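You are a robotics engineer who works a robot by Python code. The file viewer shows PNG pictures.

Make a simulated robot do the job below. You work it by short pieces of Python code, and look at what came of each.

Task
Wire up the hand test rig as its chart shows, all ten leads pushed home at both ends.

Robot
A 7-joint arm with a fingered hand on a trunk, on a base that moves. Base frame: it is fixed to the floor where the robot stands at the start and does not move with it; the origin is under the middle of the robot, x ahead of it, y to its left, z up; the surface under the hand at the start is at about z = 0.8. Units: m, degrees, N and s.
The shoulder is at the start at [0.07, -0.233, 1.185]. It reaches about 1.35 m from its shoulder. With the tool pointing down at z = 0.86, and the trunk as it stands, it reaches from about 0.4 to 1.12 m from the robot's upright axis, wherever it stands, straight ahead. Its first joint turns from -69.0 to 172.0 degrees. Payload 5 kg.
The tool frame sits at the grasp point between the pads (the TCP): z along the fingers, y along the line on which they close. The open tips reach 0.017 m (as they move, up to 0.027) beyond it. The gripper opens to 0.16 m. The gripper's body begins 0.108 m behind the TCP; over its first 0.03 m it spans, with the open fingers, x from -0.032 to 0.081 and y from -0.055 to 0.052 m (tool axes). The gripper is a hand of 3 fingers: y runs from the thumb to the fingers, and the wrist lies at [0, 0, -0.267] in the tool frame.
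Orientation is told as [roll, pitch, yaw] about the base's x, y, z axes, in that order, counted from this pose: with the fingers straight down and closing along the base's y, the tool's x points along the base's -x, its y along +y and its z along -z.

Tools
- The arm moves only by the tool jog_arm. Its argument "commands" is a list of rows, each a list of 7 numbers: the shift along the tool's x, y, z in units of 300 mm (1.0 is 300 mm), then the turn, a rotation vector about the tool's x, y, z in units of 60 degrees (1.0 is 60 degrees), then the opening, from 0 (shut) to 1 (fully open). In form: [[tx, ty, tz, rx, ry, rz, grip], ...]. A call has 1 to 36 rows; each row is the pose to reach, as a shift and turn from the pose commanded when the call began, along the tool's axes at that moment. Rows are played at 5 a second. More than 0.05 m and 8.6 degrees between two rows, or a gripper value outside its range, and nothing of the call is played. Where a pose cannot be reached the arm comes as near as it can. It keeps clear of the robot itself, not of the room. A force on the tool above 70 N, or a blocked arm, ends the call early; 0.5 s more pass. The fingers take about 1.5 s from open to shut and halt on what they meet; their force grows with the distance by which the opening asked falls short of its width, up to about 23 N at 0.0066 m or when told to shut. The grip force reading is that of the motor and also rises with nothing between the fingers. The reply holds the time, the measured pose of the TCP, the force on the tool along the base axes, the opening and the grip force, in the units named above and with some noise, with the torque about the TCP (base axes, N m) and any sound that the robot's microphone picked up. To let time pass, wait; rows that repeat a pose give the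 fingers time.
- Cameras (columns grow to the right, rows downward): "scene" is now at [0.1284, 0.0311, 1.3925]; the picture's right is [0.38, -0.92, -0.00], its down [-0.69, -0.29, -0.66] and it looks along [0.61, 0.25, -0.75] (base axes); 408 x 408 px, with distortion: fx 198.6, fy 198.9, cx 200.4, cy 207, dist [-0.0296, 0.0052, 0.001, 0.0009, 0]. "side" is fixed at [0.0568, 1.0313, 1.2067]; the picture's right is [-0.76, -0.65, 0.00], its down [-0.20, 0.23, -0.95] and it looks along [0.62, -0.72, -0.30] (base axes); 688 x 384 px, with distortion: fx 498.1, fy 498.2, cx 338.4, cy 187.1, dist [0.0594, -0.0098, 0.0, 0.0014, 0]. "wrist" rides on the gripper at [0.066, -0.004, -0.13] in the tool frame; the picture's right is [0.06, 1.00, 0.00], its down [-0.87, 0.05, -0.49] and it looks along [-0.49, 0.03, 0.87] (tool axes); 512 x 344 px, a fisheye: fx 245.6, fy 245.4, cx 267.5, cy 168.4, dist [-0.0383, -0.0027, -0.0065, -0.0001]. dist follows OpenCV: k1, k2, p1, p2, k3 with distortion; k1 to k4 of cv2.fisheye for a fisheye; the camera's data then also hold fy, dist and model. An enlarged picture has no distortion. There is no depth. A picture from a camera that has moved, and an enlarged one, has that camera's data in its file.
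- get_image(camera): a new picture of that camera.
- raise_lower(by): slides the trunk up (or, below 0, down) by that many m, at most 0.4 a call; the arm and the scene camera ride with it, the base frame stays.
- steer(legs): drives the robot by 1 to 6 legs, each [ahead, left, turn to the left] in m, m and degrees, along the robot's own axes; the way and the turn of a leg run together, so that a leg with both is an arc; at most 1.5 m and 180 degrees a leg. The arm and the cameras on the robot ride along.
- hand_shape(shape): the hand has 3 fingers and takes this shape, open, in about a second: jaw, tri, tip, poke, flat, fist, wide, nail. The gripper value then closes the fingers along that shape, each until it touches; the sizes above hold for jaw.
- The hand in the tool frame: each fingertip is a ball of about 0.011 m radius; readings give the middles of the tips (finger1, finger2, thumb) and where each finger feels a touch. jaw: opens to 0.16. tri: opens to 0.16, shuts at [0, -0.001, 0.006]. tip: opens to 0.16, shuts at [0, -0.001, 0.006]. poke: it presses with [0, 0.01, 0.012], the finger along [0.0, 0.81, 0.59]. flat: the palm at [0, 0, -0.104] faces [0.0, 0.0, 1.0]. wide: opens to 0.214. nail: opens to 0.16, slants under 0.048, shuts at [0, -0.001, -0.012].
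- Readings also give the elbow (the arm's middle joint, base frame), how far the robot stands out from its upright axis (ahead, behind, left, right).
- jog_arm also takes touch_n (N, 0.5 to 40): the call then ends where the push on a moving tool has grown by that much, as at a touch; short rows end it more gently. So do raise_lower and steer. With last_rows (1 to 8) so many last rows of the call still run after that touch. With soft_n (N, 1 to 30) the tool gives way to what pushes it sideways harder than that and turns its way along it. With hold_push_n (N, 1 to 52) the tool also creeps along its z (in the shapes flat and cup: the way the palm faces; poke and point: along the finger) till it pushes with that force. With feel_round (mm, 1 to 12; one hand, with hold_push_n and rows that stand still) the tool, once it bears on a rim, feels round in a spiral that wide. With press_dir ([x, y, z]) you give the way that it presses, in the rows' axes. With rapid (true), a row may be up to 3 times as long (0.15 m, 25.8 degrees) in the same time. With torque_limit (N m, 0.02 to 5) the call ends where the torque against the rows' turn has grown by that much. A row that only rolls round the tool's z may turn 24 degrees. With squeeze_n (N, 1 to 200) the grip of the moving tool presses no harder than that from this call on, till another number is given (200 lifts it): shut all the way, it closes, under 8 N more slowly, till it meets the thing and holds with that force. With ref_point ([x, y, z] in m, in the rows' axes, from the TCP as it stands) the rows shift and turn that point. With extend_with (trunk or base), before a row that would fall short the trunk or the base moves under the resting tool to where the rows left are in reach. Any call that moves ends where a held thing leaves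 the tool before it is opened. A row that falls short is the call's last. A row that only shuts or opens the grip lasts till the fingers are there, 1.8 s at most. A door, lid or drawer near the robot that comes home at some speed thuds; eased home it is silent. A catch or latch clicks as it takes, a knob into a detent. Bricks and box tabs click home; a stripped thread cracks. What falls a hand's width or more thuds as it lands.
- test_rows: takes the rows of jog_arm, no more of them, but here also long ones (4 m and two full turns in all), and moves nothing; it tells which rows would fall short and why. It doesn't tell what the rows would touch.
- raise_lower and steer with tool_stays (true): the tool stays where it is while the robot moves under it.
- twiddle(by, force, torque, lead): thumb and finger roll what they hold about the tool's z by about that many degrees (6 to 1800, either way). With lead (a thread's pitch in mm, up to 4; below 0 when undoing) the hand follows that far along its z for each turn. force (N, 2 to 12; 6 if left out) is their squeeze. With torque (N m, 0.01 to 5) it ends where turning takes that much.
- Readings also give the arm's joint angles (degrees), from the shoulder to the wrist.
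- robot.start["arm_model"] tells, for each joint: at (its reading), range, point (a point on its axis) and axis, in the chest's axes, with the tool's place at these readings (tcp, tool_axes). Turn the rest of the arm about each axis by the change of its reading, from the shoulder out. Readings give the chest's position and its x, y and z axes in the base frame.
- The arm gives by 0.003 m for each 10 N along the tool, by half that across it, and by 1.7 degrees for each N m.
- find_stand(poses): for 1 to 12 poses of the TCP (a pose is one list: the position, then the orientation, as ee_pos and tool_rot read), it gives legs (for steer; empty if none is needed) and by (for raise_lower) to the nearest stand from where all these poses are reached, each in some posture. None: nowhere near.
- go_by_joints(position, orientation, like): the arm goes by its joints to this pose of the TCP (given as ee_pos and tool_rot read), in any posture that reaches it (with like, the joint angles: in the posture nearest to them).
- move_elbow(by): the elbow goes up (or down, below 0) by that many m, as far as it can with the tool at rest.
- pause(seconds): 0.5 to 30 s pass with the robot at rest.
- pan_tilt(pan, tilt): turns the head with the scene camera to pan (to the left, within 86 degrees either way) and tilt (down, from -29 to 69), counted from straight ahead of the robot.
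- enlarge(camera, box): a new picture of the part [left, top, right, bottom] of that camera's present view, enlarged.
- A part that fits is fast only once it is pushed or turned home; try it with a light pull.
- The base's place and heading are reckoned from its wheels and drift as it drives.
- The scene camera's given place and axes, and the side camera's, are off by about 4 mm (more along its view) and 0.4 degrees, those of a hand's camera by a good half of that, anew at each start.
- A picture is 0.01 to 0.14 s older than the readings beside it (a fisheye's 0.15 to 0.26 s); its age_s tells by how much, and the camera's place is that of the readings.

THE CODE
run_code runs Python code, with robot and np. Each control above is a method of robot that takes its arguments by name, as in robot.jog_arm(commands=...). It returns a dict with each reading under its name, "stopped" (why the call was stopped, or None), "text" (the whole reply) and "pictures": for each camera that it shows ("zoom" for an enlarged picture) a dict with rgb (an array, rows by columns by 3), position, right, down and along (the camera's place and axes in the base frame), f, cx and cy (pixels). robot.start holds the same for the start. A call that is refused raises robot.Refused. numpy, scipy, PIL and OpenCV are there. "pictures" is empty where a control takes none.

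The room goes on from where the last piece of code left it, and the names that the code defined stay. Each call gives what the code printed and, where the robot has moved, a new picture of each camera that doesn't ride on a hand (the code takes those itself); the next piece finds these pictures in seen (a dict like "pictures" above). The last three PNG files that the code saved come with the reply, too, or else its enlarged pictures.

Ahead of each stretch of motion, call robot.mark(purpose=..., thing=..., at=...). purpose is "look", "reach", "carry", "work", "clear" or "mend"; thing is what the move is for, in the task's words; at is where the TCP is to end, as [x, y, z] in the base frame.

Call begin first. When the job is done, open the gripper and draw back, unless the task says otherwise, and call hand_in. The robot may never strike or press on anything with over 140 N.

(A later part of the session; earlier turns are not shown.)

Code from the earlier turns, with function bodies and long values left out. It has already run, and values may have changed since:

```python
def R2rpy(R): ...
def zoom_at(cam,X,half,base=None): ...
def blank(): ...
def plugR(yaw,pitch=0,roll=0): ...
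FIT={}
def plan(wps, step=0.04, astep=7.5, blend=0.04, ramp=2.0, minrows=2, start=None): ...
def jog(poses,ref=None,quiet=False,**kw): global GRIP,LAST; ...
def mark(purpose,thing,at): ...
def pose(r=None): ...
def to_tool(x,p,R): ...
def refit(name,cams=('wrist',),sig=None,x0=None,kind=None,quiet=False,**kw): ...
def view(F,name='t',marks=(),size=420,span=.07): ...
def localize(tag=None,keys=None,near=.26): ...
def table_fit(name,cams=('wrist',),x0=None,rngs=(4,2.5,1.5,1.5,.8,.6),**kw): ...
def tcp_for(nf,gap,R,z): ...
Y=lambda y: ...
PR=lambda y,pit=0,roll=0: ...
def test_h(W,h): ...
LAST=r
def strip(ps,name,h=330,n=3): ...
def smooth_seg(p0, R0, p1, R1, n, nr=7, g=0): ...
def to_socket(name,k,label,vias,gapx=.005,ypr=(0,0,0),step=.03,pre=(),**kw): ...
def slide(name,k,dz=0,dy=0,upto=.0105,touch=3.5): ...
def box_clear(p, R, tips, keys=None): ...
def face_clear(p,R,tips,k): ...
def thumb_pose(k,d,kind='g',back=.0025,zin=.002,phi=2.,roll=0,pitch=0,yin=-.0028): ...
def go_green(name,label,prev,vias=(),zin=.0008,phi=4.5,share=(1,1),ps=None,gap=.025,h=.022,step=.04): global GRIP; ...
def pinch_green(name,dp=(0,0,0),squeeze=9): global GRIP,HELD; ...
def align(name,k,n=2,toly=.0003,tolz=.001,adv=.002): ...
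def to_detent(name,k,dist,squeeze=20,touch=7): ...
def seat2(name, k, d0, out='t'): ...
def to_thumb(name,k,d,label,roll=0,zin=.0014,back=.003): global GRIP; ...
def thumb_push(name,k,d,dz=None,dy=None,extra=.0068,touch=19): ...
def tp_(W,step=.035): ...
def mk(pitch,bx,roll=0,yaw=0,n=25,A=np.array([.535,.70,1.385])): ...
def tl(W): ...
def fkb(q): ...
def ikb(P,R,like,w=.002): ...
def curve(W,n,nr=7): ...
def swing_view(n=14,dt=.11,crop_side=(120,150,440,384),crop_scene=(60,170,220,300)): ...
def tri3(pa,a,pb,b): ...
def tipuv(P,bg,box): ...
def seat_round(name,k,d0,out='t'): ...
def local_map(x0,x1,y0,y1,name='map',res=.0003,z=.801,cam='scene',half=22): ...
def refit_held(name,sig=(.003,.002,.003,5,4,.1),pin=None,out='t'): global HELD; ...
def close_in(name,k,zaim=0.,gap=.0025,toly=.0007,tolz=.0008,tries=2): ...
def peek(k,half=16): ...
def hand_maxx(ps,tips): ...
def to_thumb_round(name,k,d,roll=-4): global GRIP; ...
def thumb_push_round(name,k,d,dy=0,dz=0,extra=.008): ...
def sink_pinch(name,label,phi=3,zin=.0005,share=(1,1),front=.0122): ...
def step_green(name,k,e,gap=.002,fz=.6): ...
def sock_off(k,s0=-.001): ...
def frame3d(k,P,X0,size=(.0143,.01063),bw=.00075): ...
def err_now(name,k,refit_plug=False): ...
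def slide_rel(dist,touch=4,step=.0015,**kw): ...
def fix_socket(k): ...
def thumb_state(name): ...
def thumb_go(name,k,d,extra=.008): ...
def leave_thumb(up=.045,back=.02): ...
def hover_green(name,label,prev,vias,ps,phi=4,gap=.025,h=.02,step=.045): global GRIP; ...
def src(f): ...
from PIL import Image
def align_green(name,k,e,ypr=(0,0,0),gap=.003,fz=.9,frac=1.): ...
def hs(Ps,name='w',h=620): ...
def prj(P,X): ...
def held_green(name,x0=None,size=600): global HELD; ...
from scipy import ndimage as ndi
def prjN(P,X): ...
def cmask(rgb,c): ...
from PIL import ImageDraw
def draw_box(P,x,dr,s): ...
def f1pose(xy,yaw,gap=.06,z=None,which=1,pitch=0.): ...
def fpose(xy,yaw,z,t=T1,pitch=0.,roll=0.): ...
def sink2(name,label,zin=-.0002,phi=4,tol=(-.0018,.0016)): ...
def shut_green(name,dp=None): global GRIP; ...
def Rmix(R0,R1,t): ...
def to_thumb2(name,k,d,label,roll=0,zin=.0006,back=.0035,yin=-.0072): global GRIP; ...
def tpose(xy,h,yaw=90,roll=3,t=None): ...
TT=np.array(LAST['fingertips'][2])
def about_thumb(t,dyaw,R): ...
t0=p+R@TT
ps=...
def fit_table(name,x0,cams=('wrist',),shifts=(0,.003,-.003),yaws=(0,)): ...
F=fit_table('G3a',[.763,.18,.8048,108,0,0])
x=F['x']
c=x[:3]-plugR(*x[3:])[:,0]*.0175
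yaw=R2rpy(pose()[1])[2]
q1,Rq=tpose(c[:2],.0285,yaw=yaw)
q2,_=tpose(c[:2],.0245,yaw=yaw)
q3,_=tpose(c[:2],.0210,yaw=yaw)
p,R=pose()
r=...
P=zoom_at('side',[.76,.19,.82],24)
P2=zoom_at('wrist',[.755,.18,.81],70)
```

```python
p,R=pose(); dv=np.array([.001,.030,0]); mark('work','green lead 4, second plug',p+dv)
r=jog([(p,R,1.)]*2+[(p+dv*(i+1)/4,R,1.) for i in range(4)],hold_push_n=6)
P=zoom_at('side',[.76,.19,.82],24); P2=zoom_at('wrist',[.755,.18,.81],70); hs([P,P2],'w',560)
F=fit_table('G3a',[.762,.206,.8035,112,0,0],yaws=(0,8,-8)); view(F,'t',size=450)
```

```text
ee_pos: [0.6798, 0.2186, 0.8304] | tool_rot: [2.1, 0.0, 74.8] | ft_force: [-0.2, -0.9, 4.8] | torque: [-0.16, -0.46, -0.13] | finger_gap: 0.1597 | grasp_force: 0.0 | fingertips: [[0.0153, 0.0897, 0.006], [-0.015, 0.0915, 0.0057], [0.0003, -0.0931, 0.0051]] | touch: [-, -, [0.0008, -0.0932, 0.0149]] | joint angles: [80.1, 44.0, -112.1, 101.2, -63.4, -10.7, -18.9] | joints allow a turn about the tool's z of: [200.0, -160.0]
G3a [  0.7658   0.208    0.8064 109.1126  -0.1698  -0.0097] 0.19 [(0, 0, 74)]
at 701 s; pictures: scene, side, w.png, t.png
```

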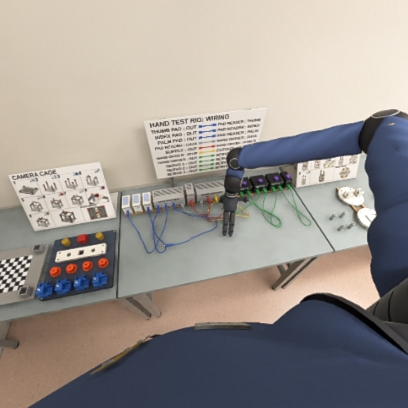

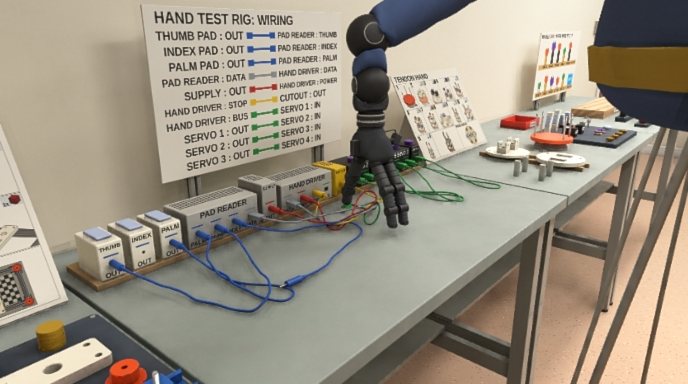

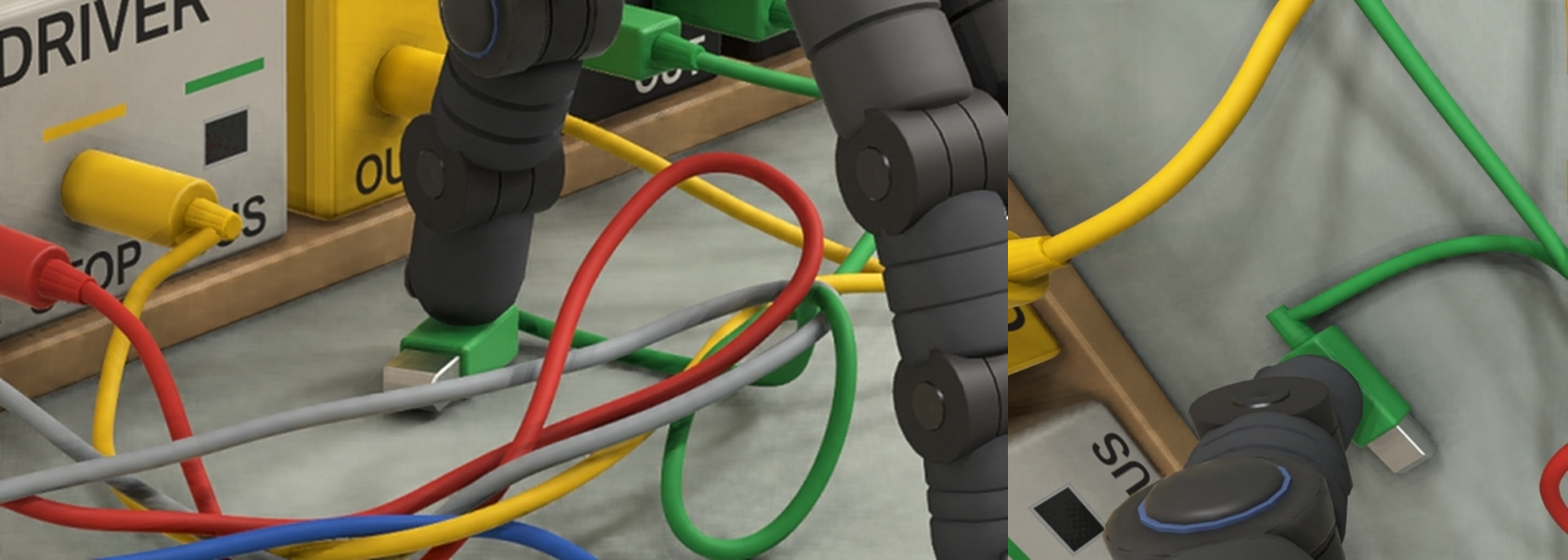

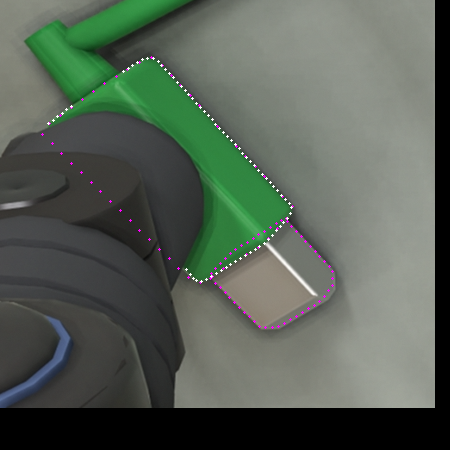

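```python
P=zoom_at('wrist',[.752,.165,.803],55)
m=cmask(P['rgb'],'g'); dt=ndi.distance_transform_edt(m); sk=(dt>=ndi.maximum_filter(dt,3)-.01)&(dt>3)&(dt<12)
v,u=np.nonzero(sk); o=np.array(P['position']); D=np.array(P['along'])+((u-P['cx'])/P['f'])[:,None]*np.array(P['right'])+((v-P['cy'])/P['f'])[:,None]*np.array(P['down'])
x=FIT['G3a']['x']; zb=x[2]-.00605
X=o+D*((zb+.003-o[2])/D[:,2])[:,None]
for x0 in np.arange(.715,.78,.008):
    q=X[(abs(X[:,0]-x0)<.004)&(X[:,1]>.14)&(X[:,1]<.18)]
    if len(q): print(np.round(np.median(q,0),4),len(q))
print(o,pose()[0],pose()[0]+pose()[1]@TT); hs([P],'w',600)
local_map(.62,.85,.05,.32,'m',.0003,half=14)
```

```text
[0.7145 0.149  0.8034] 81
[0.7222 0.1664 0.8034] 33
[0.7314 0.1658 0.8034] 13
[0.7394 0.1661 0.8034] 18
[0.7476 0.1673 0.8034] 24
[0.7551 0.1688 0.8034] 21
[0.7627 0.1706 0.8034] 13
[0.7712 0.1724 0.8034] 17
[0.6725 0.1508 0.9587] [0.681  0.2177 0.83  ] [0.7712 0.1932 0.8205]
at 701 s; pictures: w.png, m.png
```

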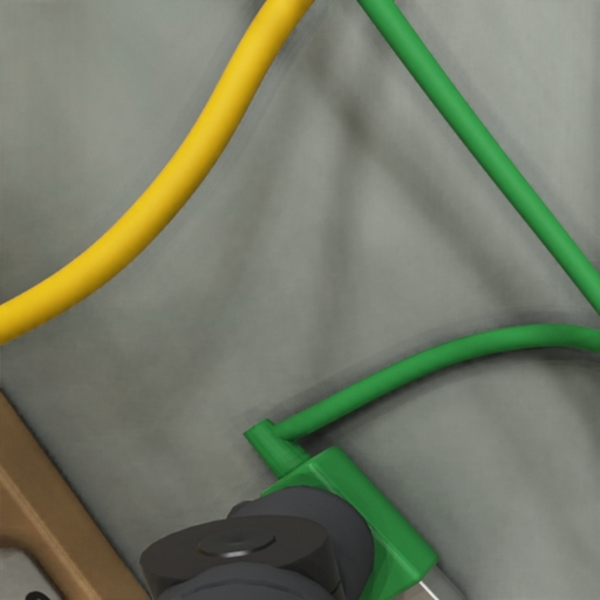

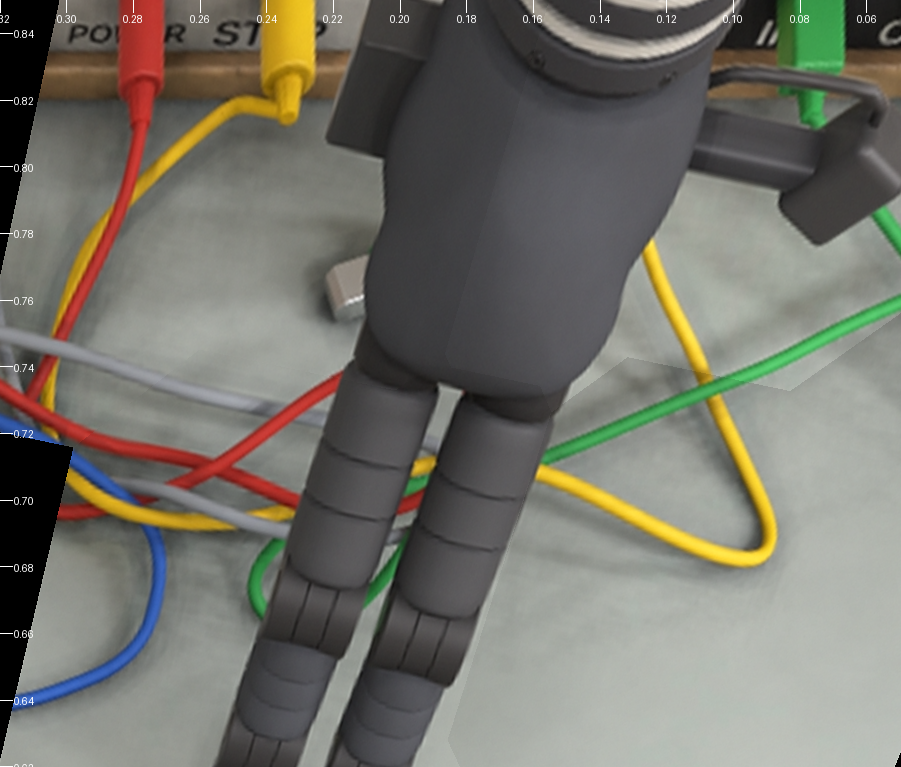

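```python
p,R=pose(); t0=p+R@TT; yaw=R2rpy(R)[2]; c=np.array([.752,.1682])
q0,Rq=tpose(t0[:2],.0275,yaw=yaw); q1,_=tpose((t0[:2]+c)/2,.029,yaw=yaw); q2,_=tpose(c,.024,yaw=yaw); q3,_=tpose(c,.0185,yaw=yaw); q4,_=tpose(c,.013,yaw=yaw)
mark('reach','green lead 4, cord at its second plug',q4)
r=jog([(q0,Rq,1),(q1,Rq,1),(q2,Rq,1),(q3,Rq,1),(q3,Rq,1)])
p,R=pose(); print(p+R@TT)
P=zoom_at('side',[.755,.18,.81],20); P2=zoom_at('wrist',[.755,.175,.805],55); hs([P,P2],'w',560)
F=fit_table('G3a',FIT['G3a']['x'],yaws=(0,8)); view(F,'t',size=400)
```

```text
ee_pos: [0.6617, 0.1951, 0.8274] | tool_rot: [3.7, 0.1, 74.9] | ft_force: [0.6, 0.4, -0.5] | torque: [-0.01, -0.02, 0.03] | finger_gap: 0.1596 | grasp_force: 0.0 | fingertips: [[0.0151, 0.0911, 0.0057], [-0.015, 0.0915, 0.0057], [-0.0001, -0.092, 0.0051]] | joint angles: [79.7, 46.6, -112.2, 102.2, -63.5, -9.9, -20.6] | joints allow a turn about the tool's z of: [200.0, -160.0]
[0.7505 0.1698 0.8139]
G3a [  0.7658   0.208    0.8064 109.1126  -0.1698  -0.0097] 9 []
at 702 s; pictures: scene, side, w.png, t.png
```

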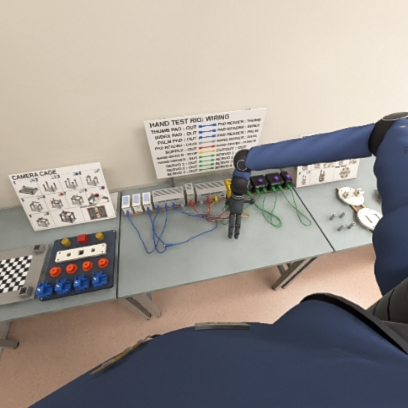

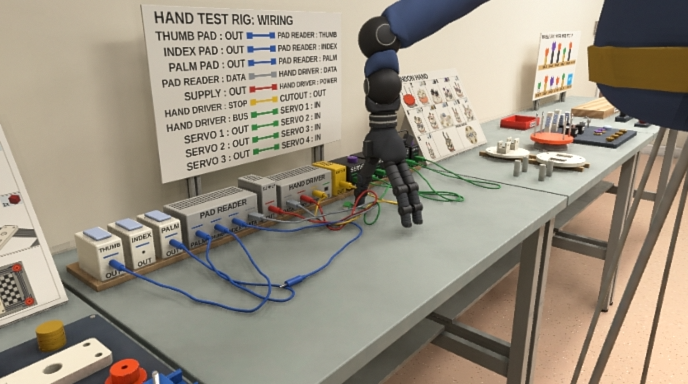

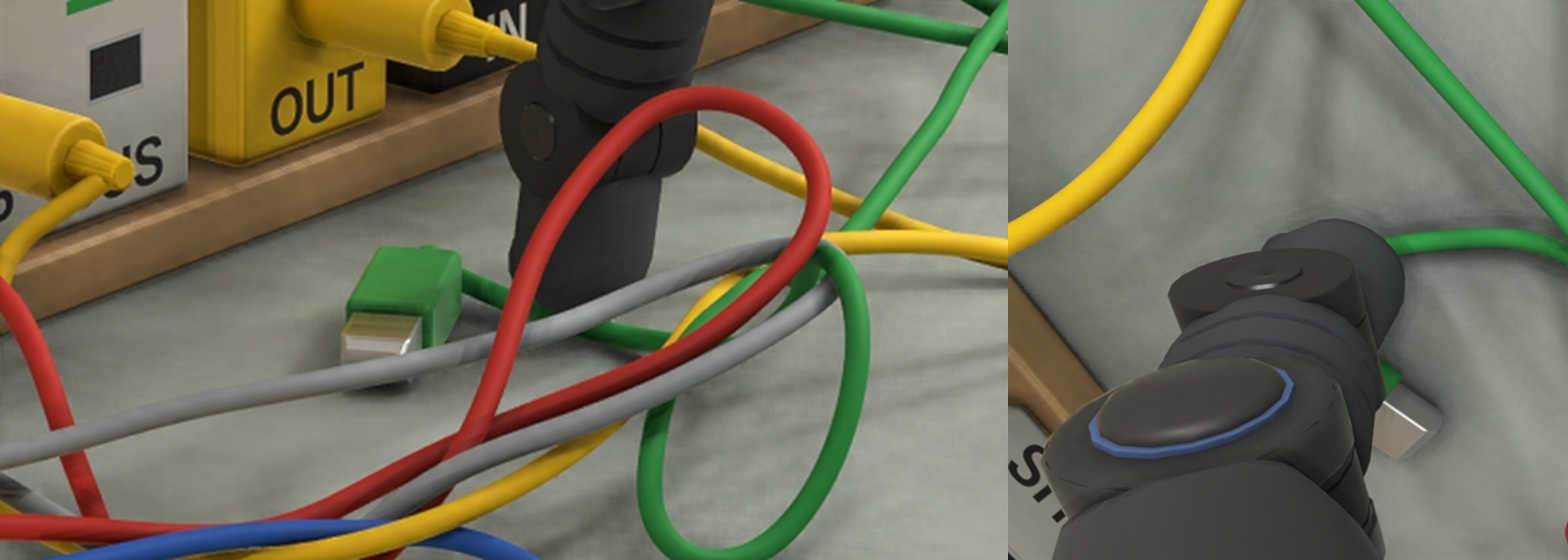

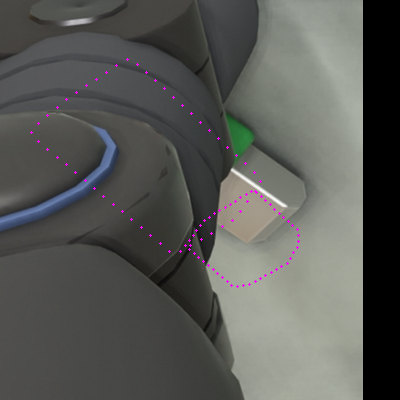

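```python
p,R=pose(); TT=np.array(LAST['fingertips'][2]); t0=p+R@TT
P=zoom_at('wrist',[.74,.167,.803],32)
m=cmask(P['rgb'],'g'); dt=ndi.distance_transform_edt(m); sk=(dt>=ndi.maximum_filter(dt,3)-.01)&(dt>4)
v,u=np.nonzero(sk); o=np.array(P['position']); D=np.array(P['along'])+((u-P['cx'])/P['f'])[:,None]*np.array(P['right'])+((v-P['cy'])/P['f'])[:,None]*np.array(P['down'])
X=o+D*((t0[2]-.0135-o[2])/D[:,2])[:,None]
for x0 in np.arange(.715,.76,.004):
    q=X[(abs(X[:,0]-x0)<.002)&(X[:,1]>.155)&(X[:,1]<.18)]
    if len(q): print(np.round(np.median(q,0),4),len(q))
print(t0)
im=Image.fromarray(P['rgb']).resize((700,700)); dr=ImageDraw.Draw(im); s=700/P['rgb'].shape[0]
for Xq,col in ((t0,'red'),(t0-[0,0,.011],'yellow'),(t0-[0,0,.0135],'cyan')):
    U=prjN(P,Xq)*s; dr.ellipse([U[0]-4,U[1]-4,U[0]+4,U[1]+4],outline=col)
im.save('t.png'); hs([zoom_at('side',t0-[0,0,.008],9)],'w',500)
```

```text
[0.7137 0.1564 0.8012] 21
[0.7199 0.1716 0.8012] 26
[0.7234 0.1706 0.8012] 58
[0.7264 0.17   0.8012] 44
[0.7311 0.1692 0.8012] 35
[0.7351 0.1686 0.8012] 38
[0.7384 0.1682 0.8012] 23
[0.7415 0.1679 0.8012] 5
[0.7489 0.1704 0.8147]
at 702 s; pictures: t.png, w.png
```

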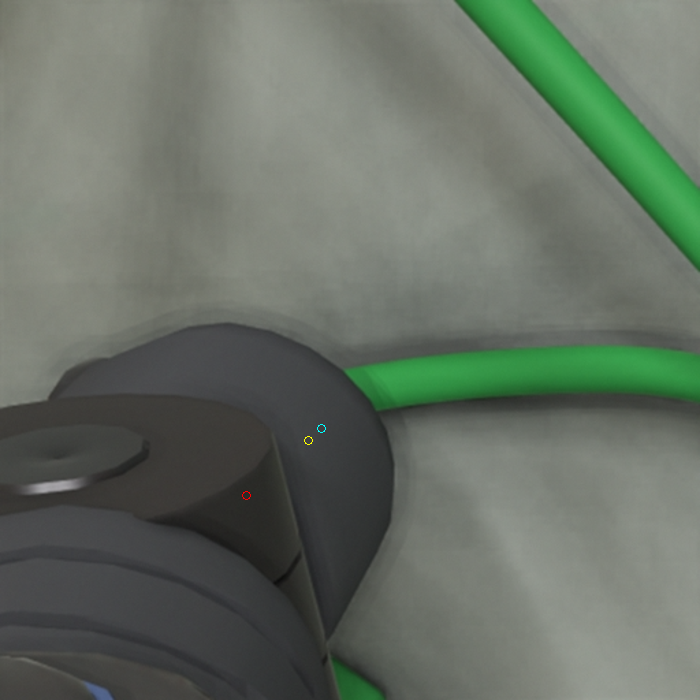

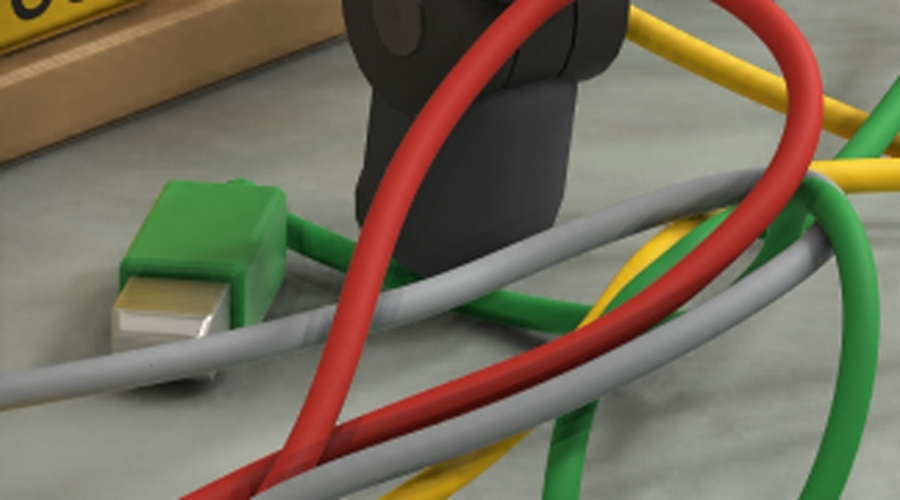

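```python
p,R=pose(); q=p+[.001,-.0033,.0004]
r=jog([(p+[0,0,.001],R,1),(q+[0,0,.0006],R,1),(q-[0,0,.0005],R,1)],quiet=True)
p,R=pose(); print(p+R@TT); dv=np.array([-.028,.007,0]); mark('work','green lead 4, cord at its second plug',p+dv*1.7)
r=jog([(p,R,1.)]*3+[(p+dv*(i+1)/5,R,1.) for i in range(5)],hold_push_n=4)
p,R=pose(); print(p+R@TT)
P=zoom_at('side',[.745,.18,.81],22); P2=zoom_at('scene',[.755,.19,.805],10); hs([P,P2],'w',560)
P2=zoom_at('wrist',[.745,.18,.805],70); hs([P2],'t',500)
```

```text
[0.7501 0.1664 0.8173]
  ee_pos: [0.6337, 0.1967, 0.8237] | tool_rot: [3.2, -0.1, 75.0] | ft_force: [1.8, 0.1, 2.6] | torque: [-0.11, -0.31, 0.07] | finger_gap: 0.1597 | grasp_force: 0.1 | fingertips: [[0.0151, 0.0911, 0.0057], [-0.015, 0.0915, 0.0057], [-0.0002, -0.0933, 0.005]] | joint angles: [78.7, 48.0, -112.2, 105.8, -63.2, -12.6, -19.0] | joints allow a turn about the tool's z of: [190.0, -160.0]
[0.7225 0.1726 0.814 ]
at 705 s; pictures: scene, side, w.png, t.png
```

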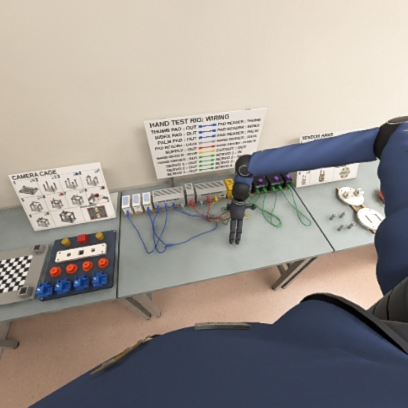

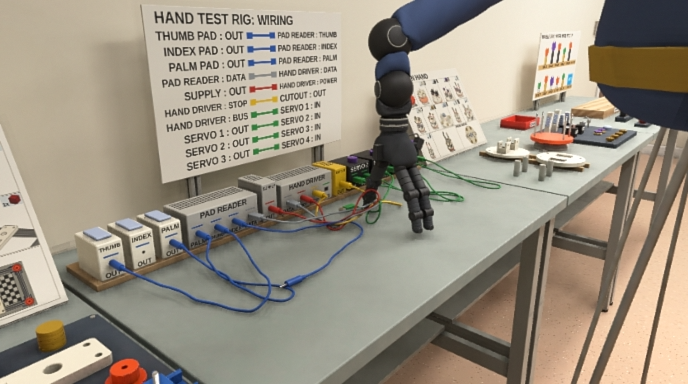

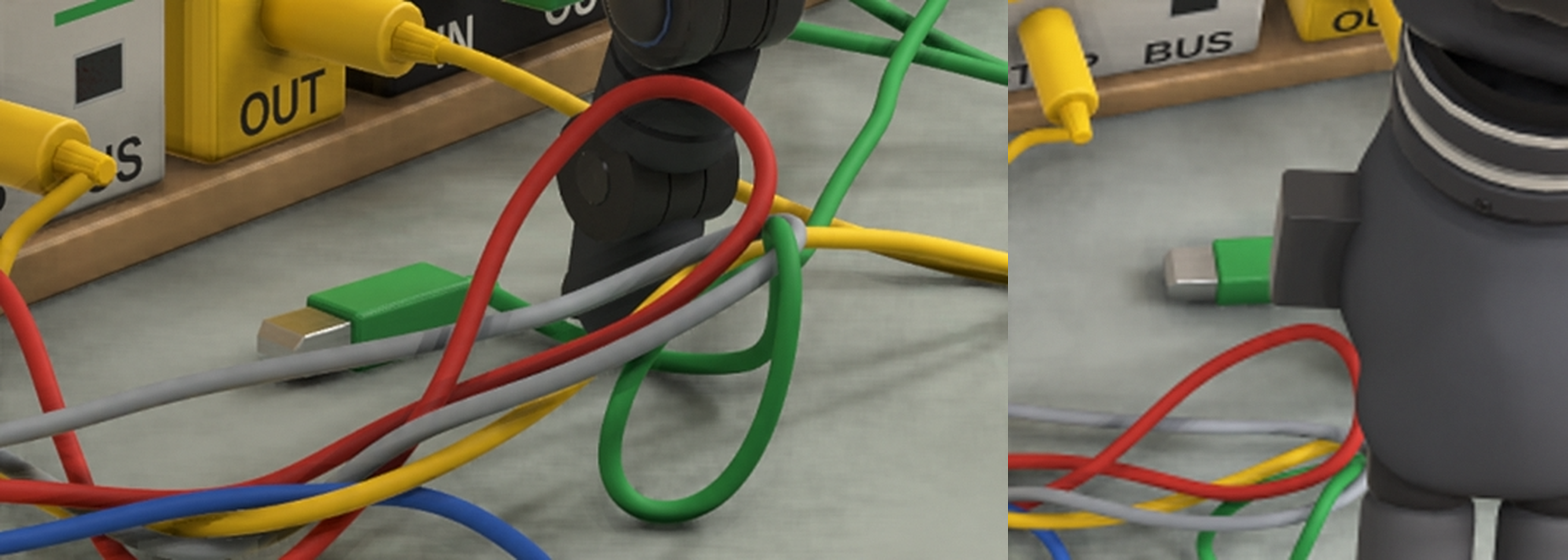

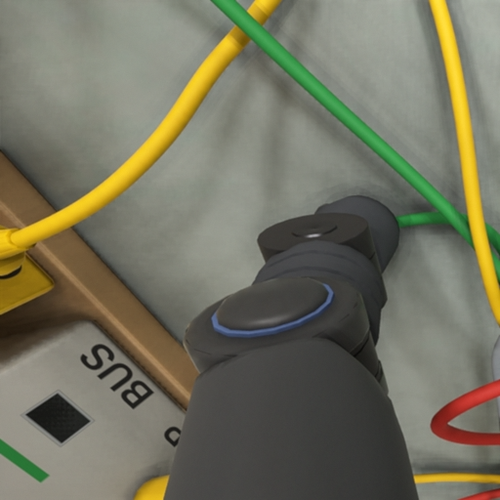

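```python
F=fit_table('G3a',[.757,.213,.8048,80,0,0],cams=('scene','side'),yaws=(0,8,-8),shifts=(0,.004,-.004)); view(F,'t',size=450)
x=F['x']; a=plugR(*x[3:])[:,0]; print('rear',x[:3]-a*.0294,'boot end',x[:3]-a*.040)
```

```text
G3a [ 0.7594  0.2109  0.8045 81.8998 -0.0718  0.0062] 0.23 [(0, 0, 59), (1, 0, 48)]
rear [0.7552 0.1818 0.8045] boot end [0.7537 0.1713 0.8045]
at 705 s; pictures: t.png
```

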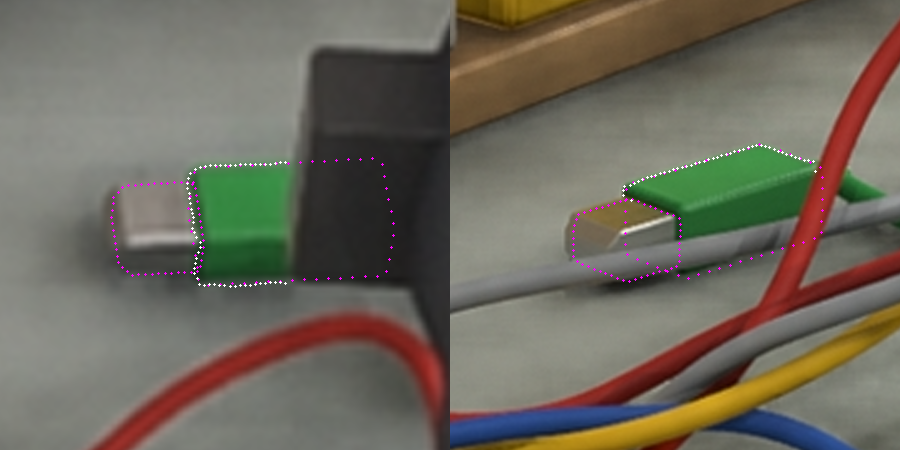

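```python
p,R=pose(); dv=np.array([-.030,.013,0])
r=jog([(p+dv*(i+1)/5,R,1.) for i in range(5)],hold_push_n=4.5)
p,R=pose(); print(p+R@TT)
P=zoom_at('side',[.73,.19,.81],28); P2=zoom_at('scene',[.745,.19,.805],12); hs([P,P2],'w',560)
F=fit_table('G3a',[.752,.21,.8048,48,0,0],cams=('scene','side'),yaws=(0,10,-10),shifts=(0,.004,-.004)); view(F,'t',size=450)
x=F['x']; a=plugR(*x[3:])[:,0]; print('rear',x[:3]-a*.0294,'boot end',x[:3]-a*.040)
```

```text
ee_pos: [0.6032, 0.2094, 0.8226] | tool_rot: [3.2, -0.2, 74.8] | ft_force: [1.7, 0.1, 3.4] | torque: [-0.06, -0.3, -0.01] | finger_gap: 0.1592 | grasp_force: 0.0 | fingertips: [[0.0151, 0.0911, 0.0057], [-0.015, 0.0915, 0.0057], [0.0009, -0.092, 0.0048]] | joint angles: [77.8, 48.4, -112.1, 109.6, -63.6, -15.1, -15.9] | joints allow a turn about the tool's z of: [190.0, -160.0]
[0.6912 0.1858 0.8125]
G3a [ 0.7542  0.2074  0.8047 31.66   -0.1104  0.0268] 0.15 [(0, 0, 50), (1, 0, 109)]
rear [0.7291 0.192  0.8047] boot end [0.7201 0.1864 0.8048]
at 707 s; pictures: scene, side, w.png, t.png
```

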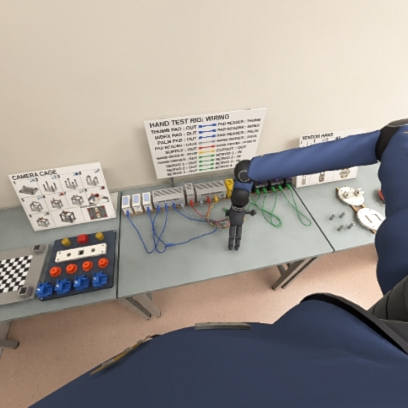

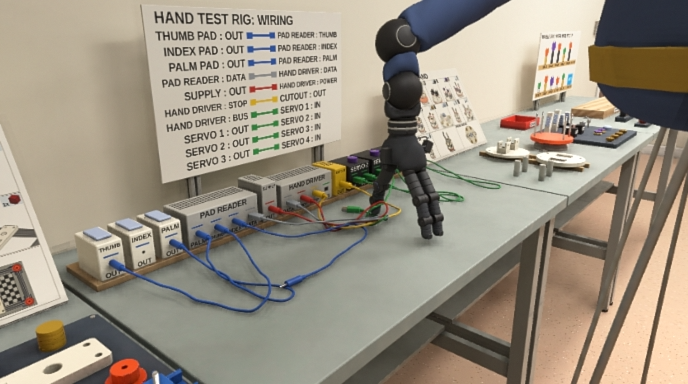

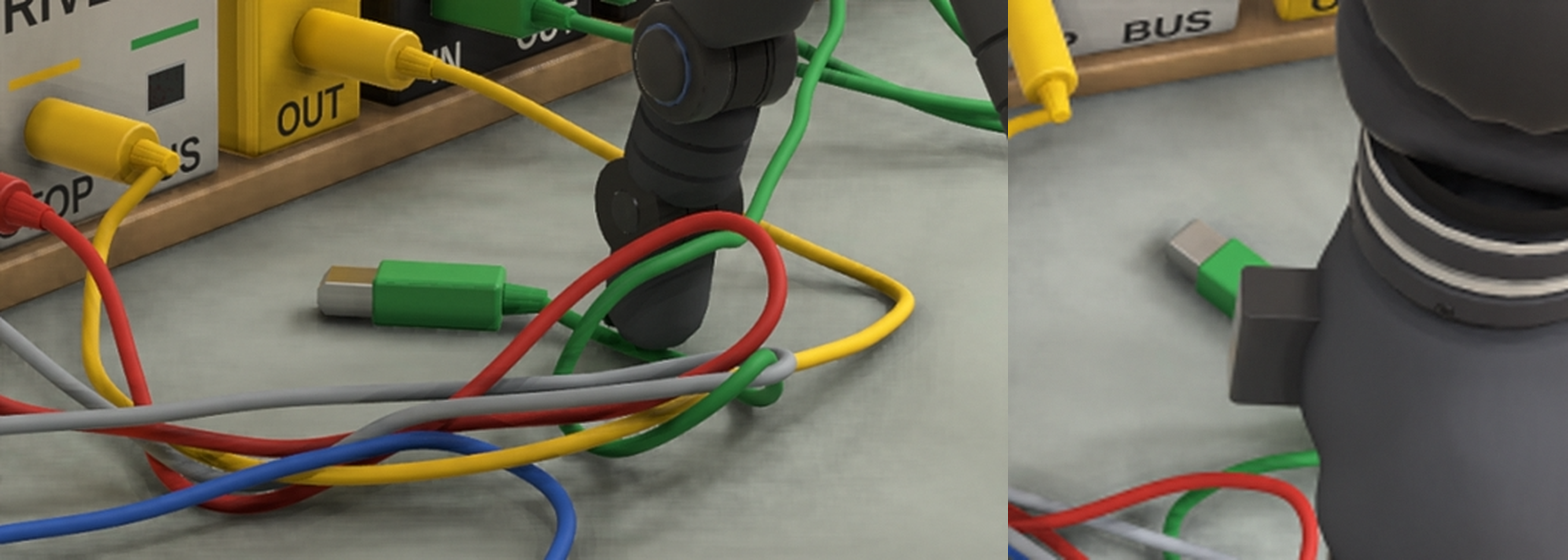

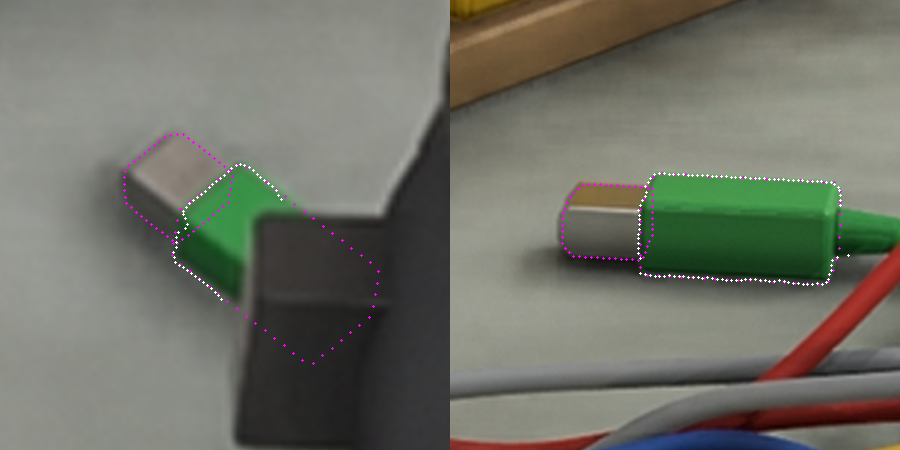

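```python
p,R=pose(); dv=np.array([-.007,.014,0])
r=jog([(p+dv*(i+1)/3,R,1.) for i in range(3)],hold_push_n=4.5)
F=fit_table('G3a',[.752,.205,.8048,18,0,0],cams=('scene','side'),yaws=(0,10,-10),shifts=(0,.004,-.004))
p,R=pose(); mark('clear','green lead 4, cord at its second plug',p+[.03,0,.05])
ps=[(p+[0,0,.003],R,1),(p+[.004,-.001,.009],R,1),(p+[.012,-.004,.018],R,1),(p+[.022,-.007,.032],R,1),(p+[.030,-.008,.050],R,1),(p+[.030,-.008,.050],R,1)]
r=jog(ps)
P=zoom_at('side',[.73,.19,.815],32); P2=zoom_at('wrist',[.735,.19,.805],80); hs([P,P2],'w',560)
local_map(.62,.85,.05,.32,'m',.0004,half=14)
```

```text
ee_pos: [0.5971, 0.2237, 0.8229] | tool_rot: [3.2, -0.1, 74.7] | ft_force: [1.4, -2.1, 3.3] | torque: [-0.13, -0.33, -0.08] | finger_gap: 0.1595 | grasp_force: 0.1 | fingertips: [[0.0151, 0.0911, 0.0057], [-0.015, 0.0915, 0.0057], [0.0001, -0.0933, 0.004]] | joint angles: [77.4, 47.5, -111.9, 110.5, -64.0, -15.8, -14.0] | joints allow a turn about the tool's z of: [190.0, -160.0]
G3a [ 0.7534  0.2073  0.8046 11.2715 -0.0719  0.0132] 0.13 [(0, 0, 53), (1, 0, 110)]
  ee_pos: [0.6273, 0.2149, 0.8736] | tool_rot: [3.6, 0.0, 74.9] | ft_force: [0.3, -1.2, -0.8] | torque: [-0.03, 0.01, 0.0] | finger_gap: 0.1592 | grasp_force: 0.0 | fingertips: [[0.0151, 0.0911, 0.0057], [-0.015, 0.0915, 0.0057], [0.0, -0.0916, 0.0054]] | joint angles: [81.2, 48.4, -109.6, 110.1, -68.1, -11.1, -14.6] | joints allow a turn about the tool's z of: [190.0, -160.0]
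at 709 s; pictures: scene, side, w.png, m.png
```

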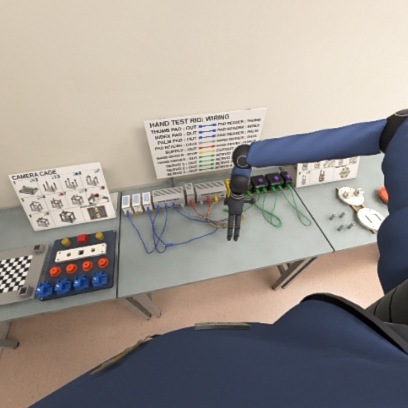

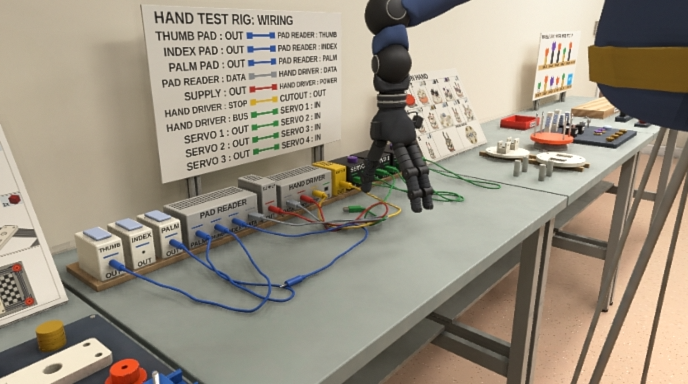

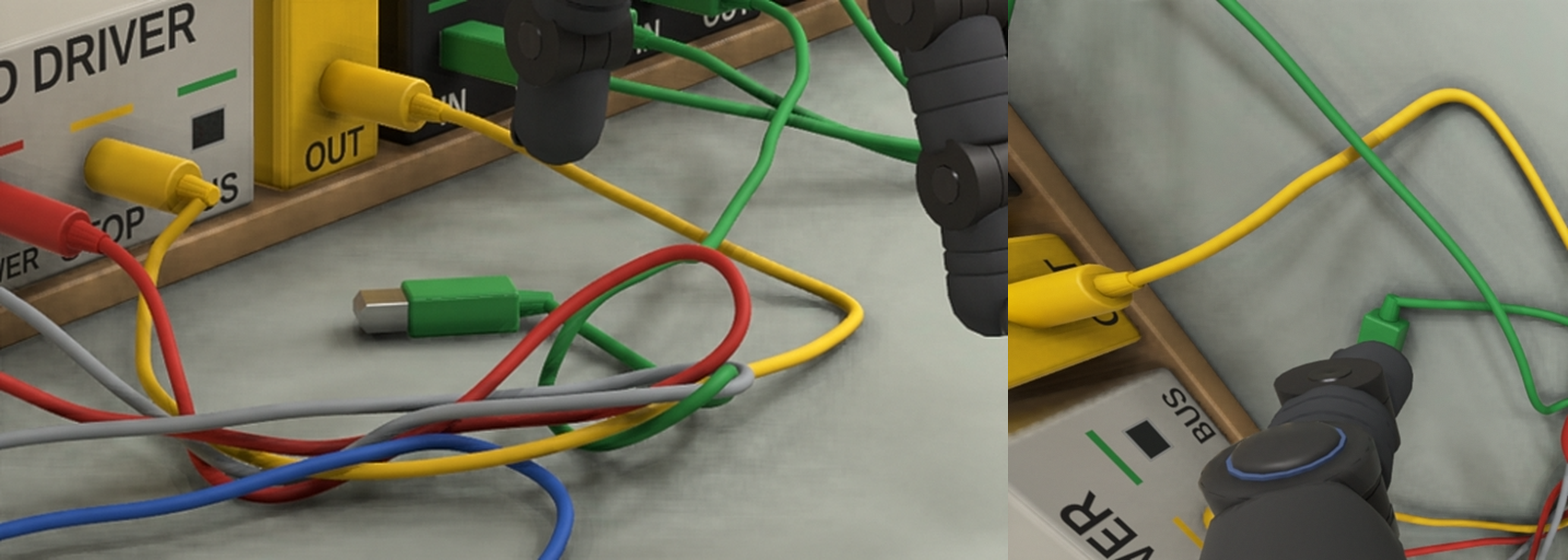

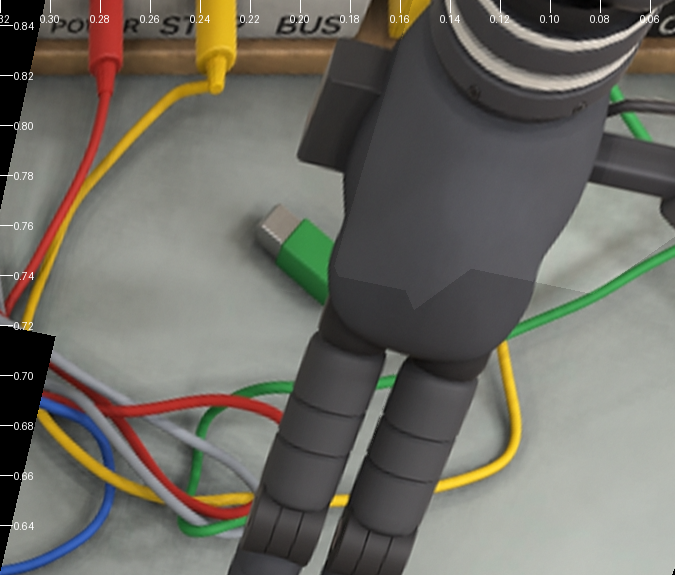

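```python
P=zoom_at('side',[.748,.2,.805],9); P2=zoom_at('scene',[.752,.2,.805],6); P3=zoom_at('wrist',[.73,.18,.805],22); hs([P,P2,P3],'w',480)
for roll in (0,90):
    F=fit_table('G3a',[.752,.203,.8048+(roll>0)*.00135,42,0,roll],cams=('scene','side'),yaws=(0,10,-10),shifts=(0,.004,-.004)); view(F,'t' if roll else 'm',size=450)
```

```text
G3a [ 0.7508  0.2055  0.8049 47.7542 -0.1316  0.0505] 0.22 [(0, 0, 74), (1, 0, 109)]
G3a [ 0.7514  0.2051  0.8039 46.7146 -0.0748 90.1775] 0.41 [(0, 0, 73), (1, 0, 67)]
at 709 s; pictures: w.png, m.png, t.png
```

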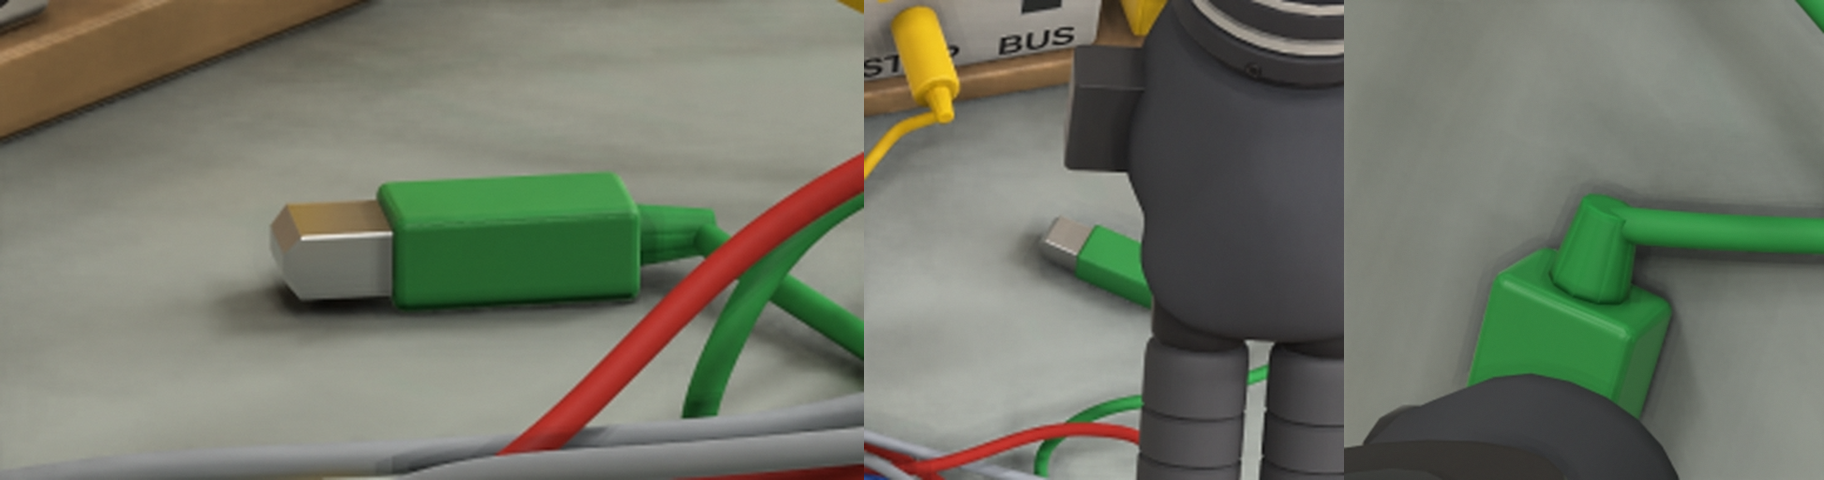

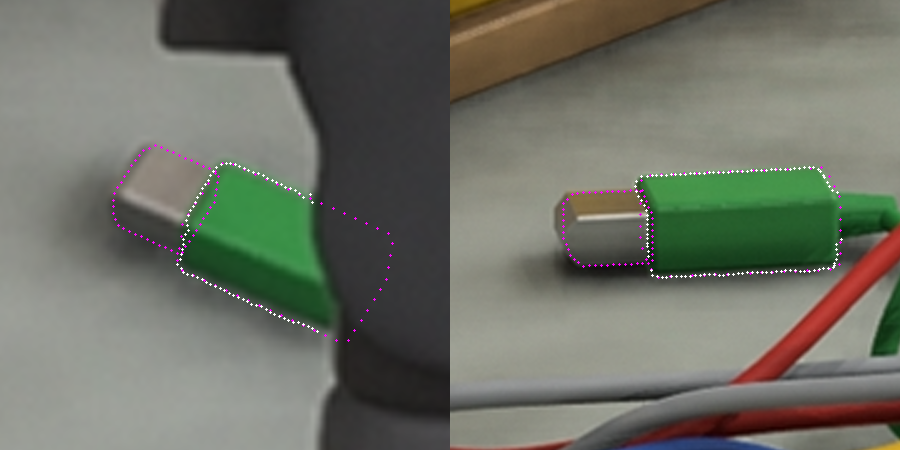

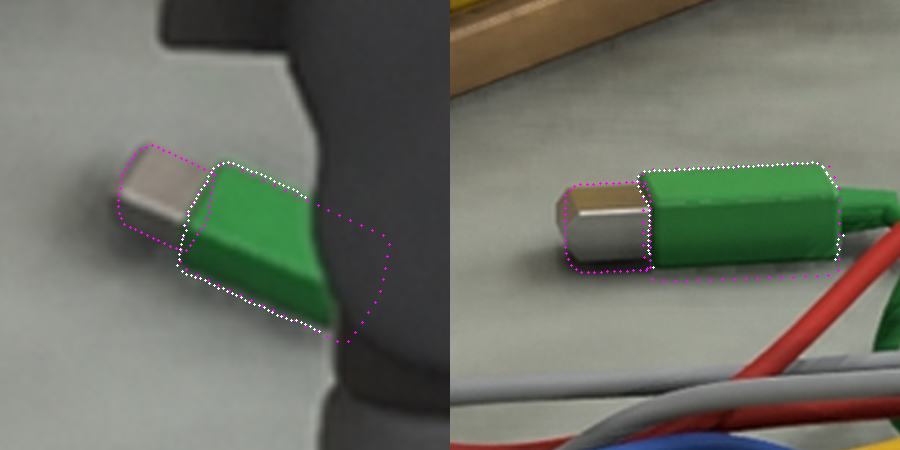

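```python
F=fit_table('G3a',[.751,.2055,.8048,48,0,0],cams=('scene','side')); x=F['x'].copy(); x[:2]+=[.002,.001]
def skew_pose(x,hyaw,zin=.0003,y0=-.0035,back=.0262):
    c=x[:3]-plugR(x[3])[:,0]*back; R=Y(hyaw); return np.r_[c[:2],x[2]]-R@np.array([0,y0,zin]),R
for hy in (22,28,34,40):
    pg,Rg=skew_pose(x,hy); print(hy,pg,box_clear(pg,Rg,nail_tips(.029)))
pg,Rg=skew_pose(x,28); g=.029/.16; p,R=pose()
ps=plan([(np.array([.665,.203,.885]),Y(58),.55),(np.array([.715,.192,.878]),Y(34),g),(pg+[0,0,.05],Rg,g),(pg+[0,0,.034],Rg,g)],step=.025,blend=.02); ps+=[ps[-1]]
for q,Rq,g_ in ps:
    th=q+Rq@np.array([0,-(g_*.08+.011),0]); bl=q+Rq@np.array([0,-max(.058+g_*.04,g_*.08+.011),-.054]); print(np.round(th,3),np.round(bl,3),round(g_,2))
blank()
```

```text
G3a [ 0.7508  0.2055  0.8049 47.7973 -0.1048  0.0458] 0.22 [(0, 0, 73), (1, 0, 109)]
22 [0.7339 0.1904 0.8052] {'CUT': 13.8}
28 [0.7335 0.1902 0.8052] {'CUT': 7.7}
34 [0.7332 0.19   0.8052] {'CUT': 1.6}
40 [0.7329 0.1898 0.8052] {'CUT': -4.4}
[0.714 0.189 0.869] [0.725 0.186 0.922] 0.97
[0.713 0.184 0.873] [0.727 0.179 0.926] 0.87
[0.712 0.179 0.878] [0.729 0.171 0.932] 0.74
[0.712 0.175 0.883] [0.732 0.164 0.936] 0.61
[0.714 0.172 0.884] [0.736 0.156 0.938] 0.5
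[0.718 0.17  0.882] [0.741 0.149 0.936] 0.39
[0.723 0.169 0.88 ] [0.746 0.143 0.934] 0.29
[0.729 0.171 0.875] [0.752 0.138 0.929] 0.18
[0.742 0.168 0.86 ] [0.761 0.134 0.914] 0.18
[0.745 0.168 0.845] [0.764 0.133 0.899] 0.18
[0.745 0.168 0.839] [0.764 0.133 0.893] 0.18
[0.745 0.168 0.839] [0.764 0.133 0.893] 0.18
at 709 s; pictures: z.png
```

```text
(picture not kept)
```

```python
mark('reach','green lead 4, second plug',pg); r=jog(ps); GRIP=g
localize(near=.25); F=fit_table('G3a',x,yaws=(0,5,-5)); print(to_tool(F['x'],*pose())[0]*1e3); view(F,'t',size=450)
P=zoom_at('side',[.73,.19,.82],36); P2=zoom_at('wrist',[.735,.19,.805],110); hs([P,P2],'w',560)
```

```text
ee_pos: [0.7335, 0.1915, 0.8398] | tool_rot: [0.3, -0.1, 27.8] | ft_force: [-0.6, -0.7, 1.3] | torque: [0.0, -0.01, -0.01] | finger_gap: 0.0296 | grasp_force: 0.0 | fingertips: [[0.0142, 0.0241, -0.0116], [-0.0148, 0.0241, -0.0116], [-0.0005, -0.0284, -0.0129]] | joint angles: [77.4, 44.8, -105.4, 95.2, -66.3, -11.2, 21.6] | joints allow a turn about the tool's z of: [150.0, -200.0]
loc ['D_BUS'] [-0.7 -0.5 -1.1] [-0.04  0.08 -0.01] res 0.03
G3a [ 0.7525  0.2052  0.8039 49.2357 -0.0652 -0.3382] 0.14 [(0, 0, 110)]
[-23.0619   2.9072  34.4536]
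at 712 s; pictures: scene, side, t.png, w.png
```

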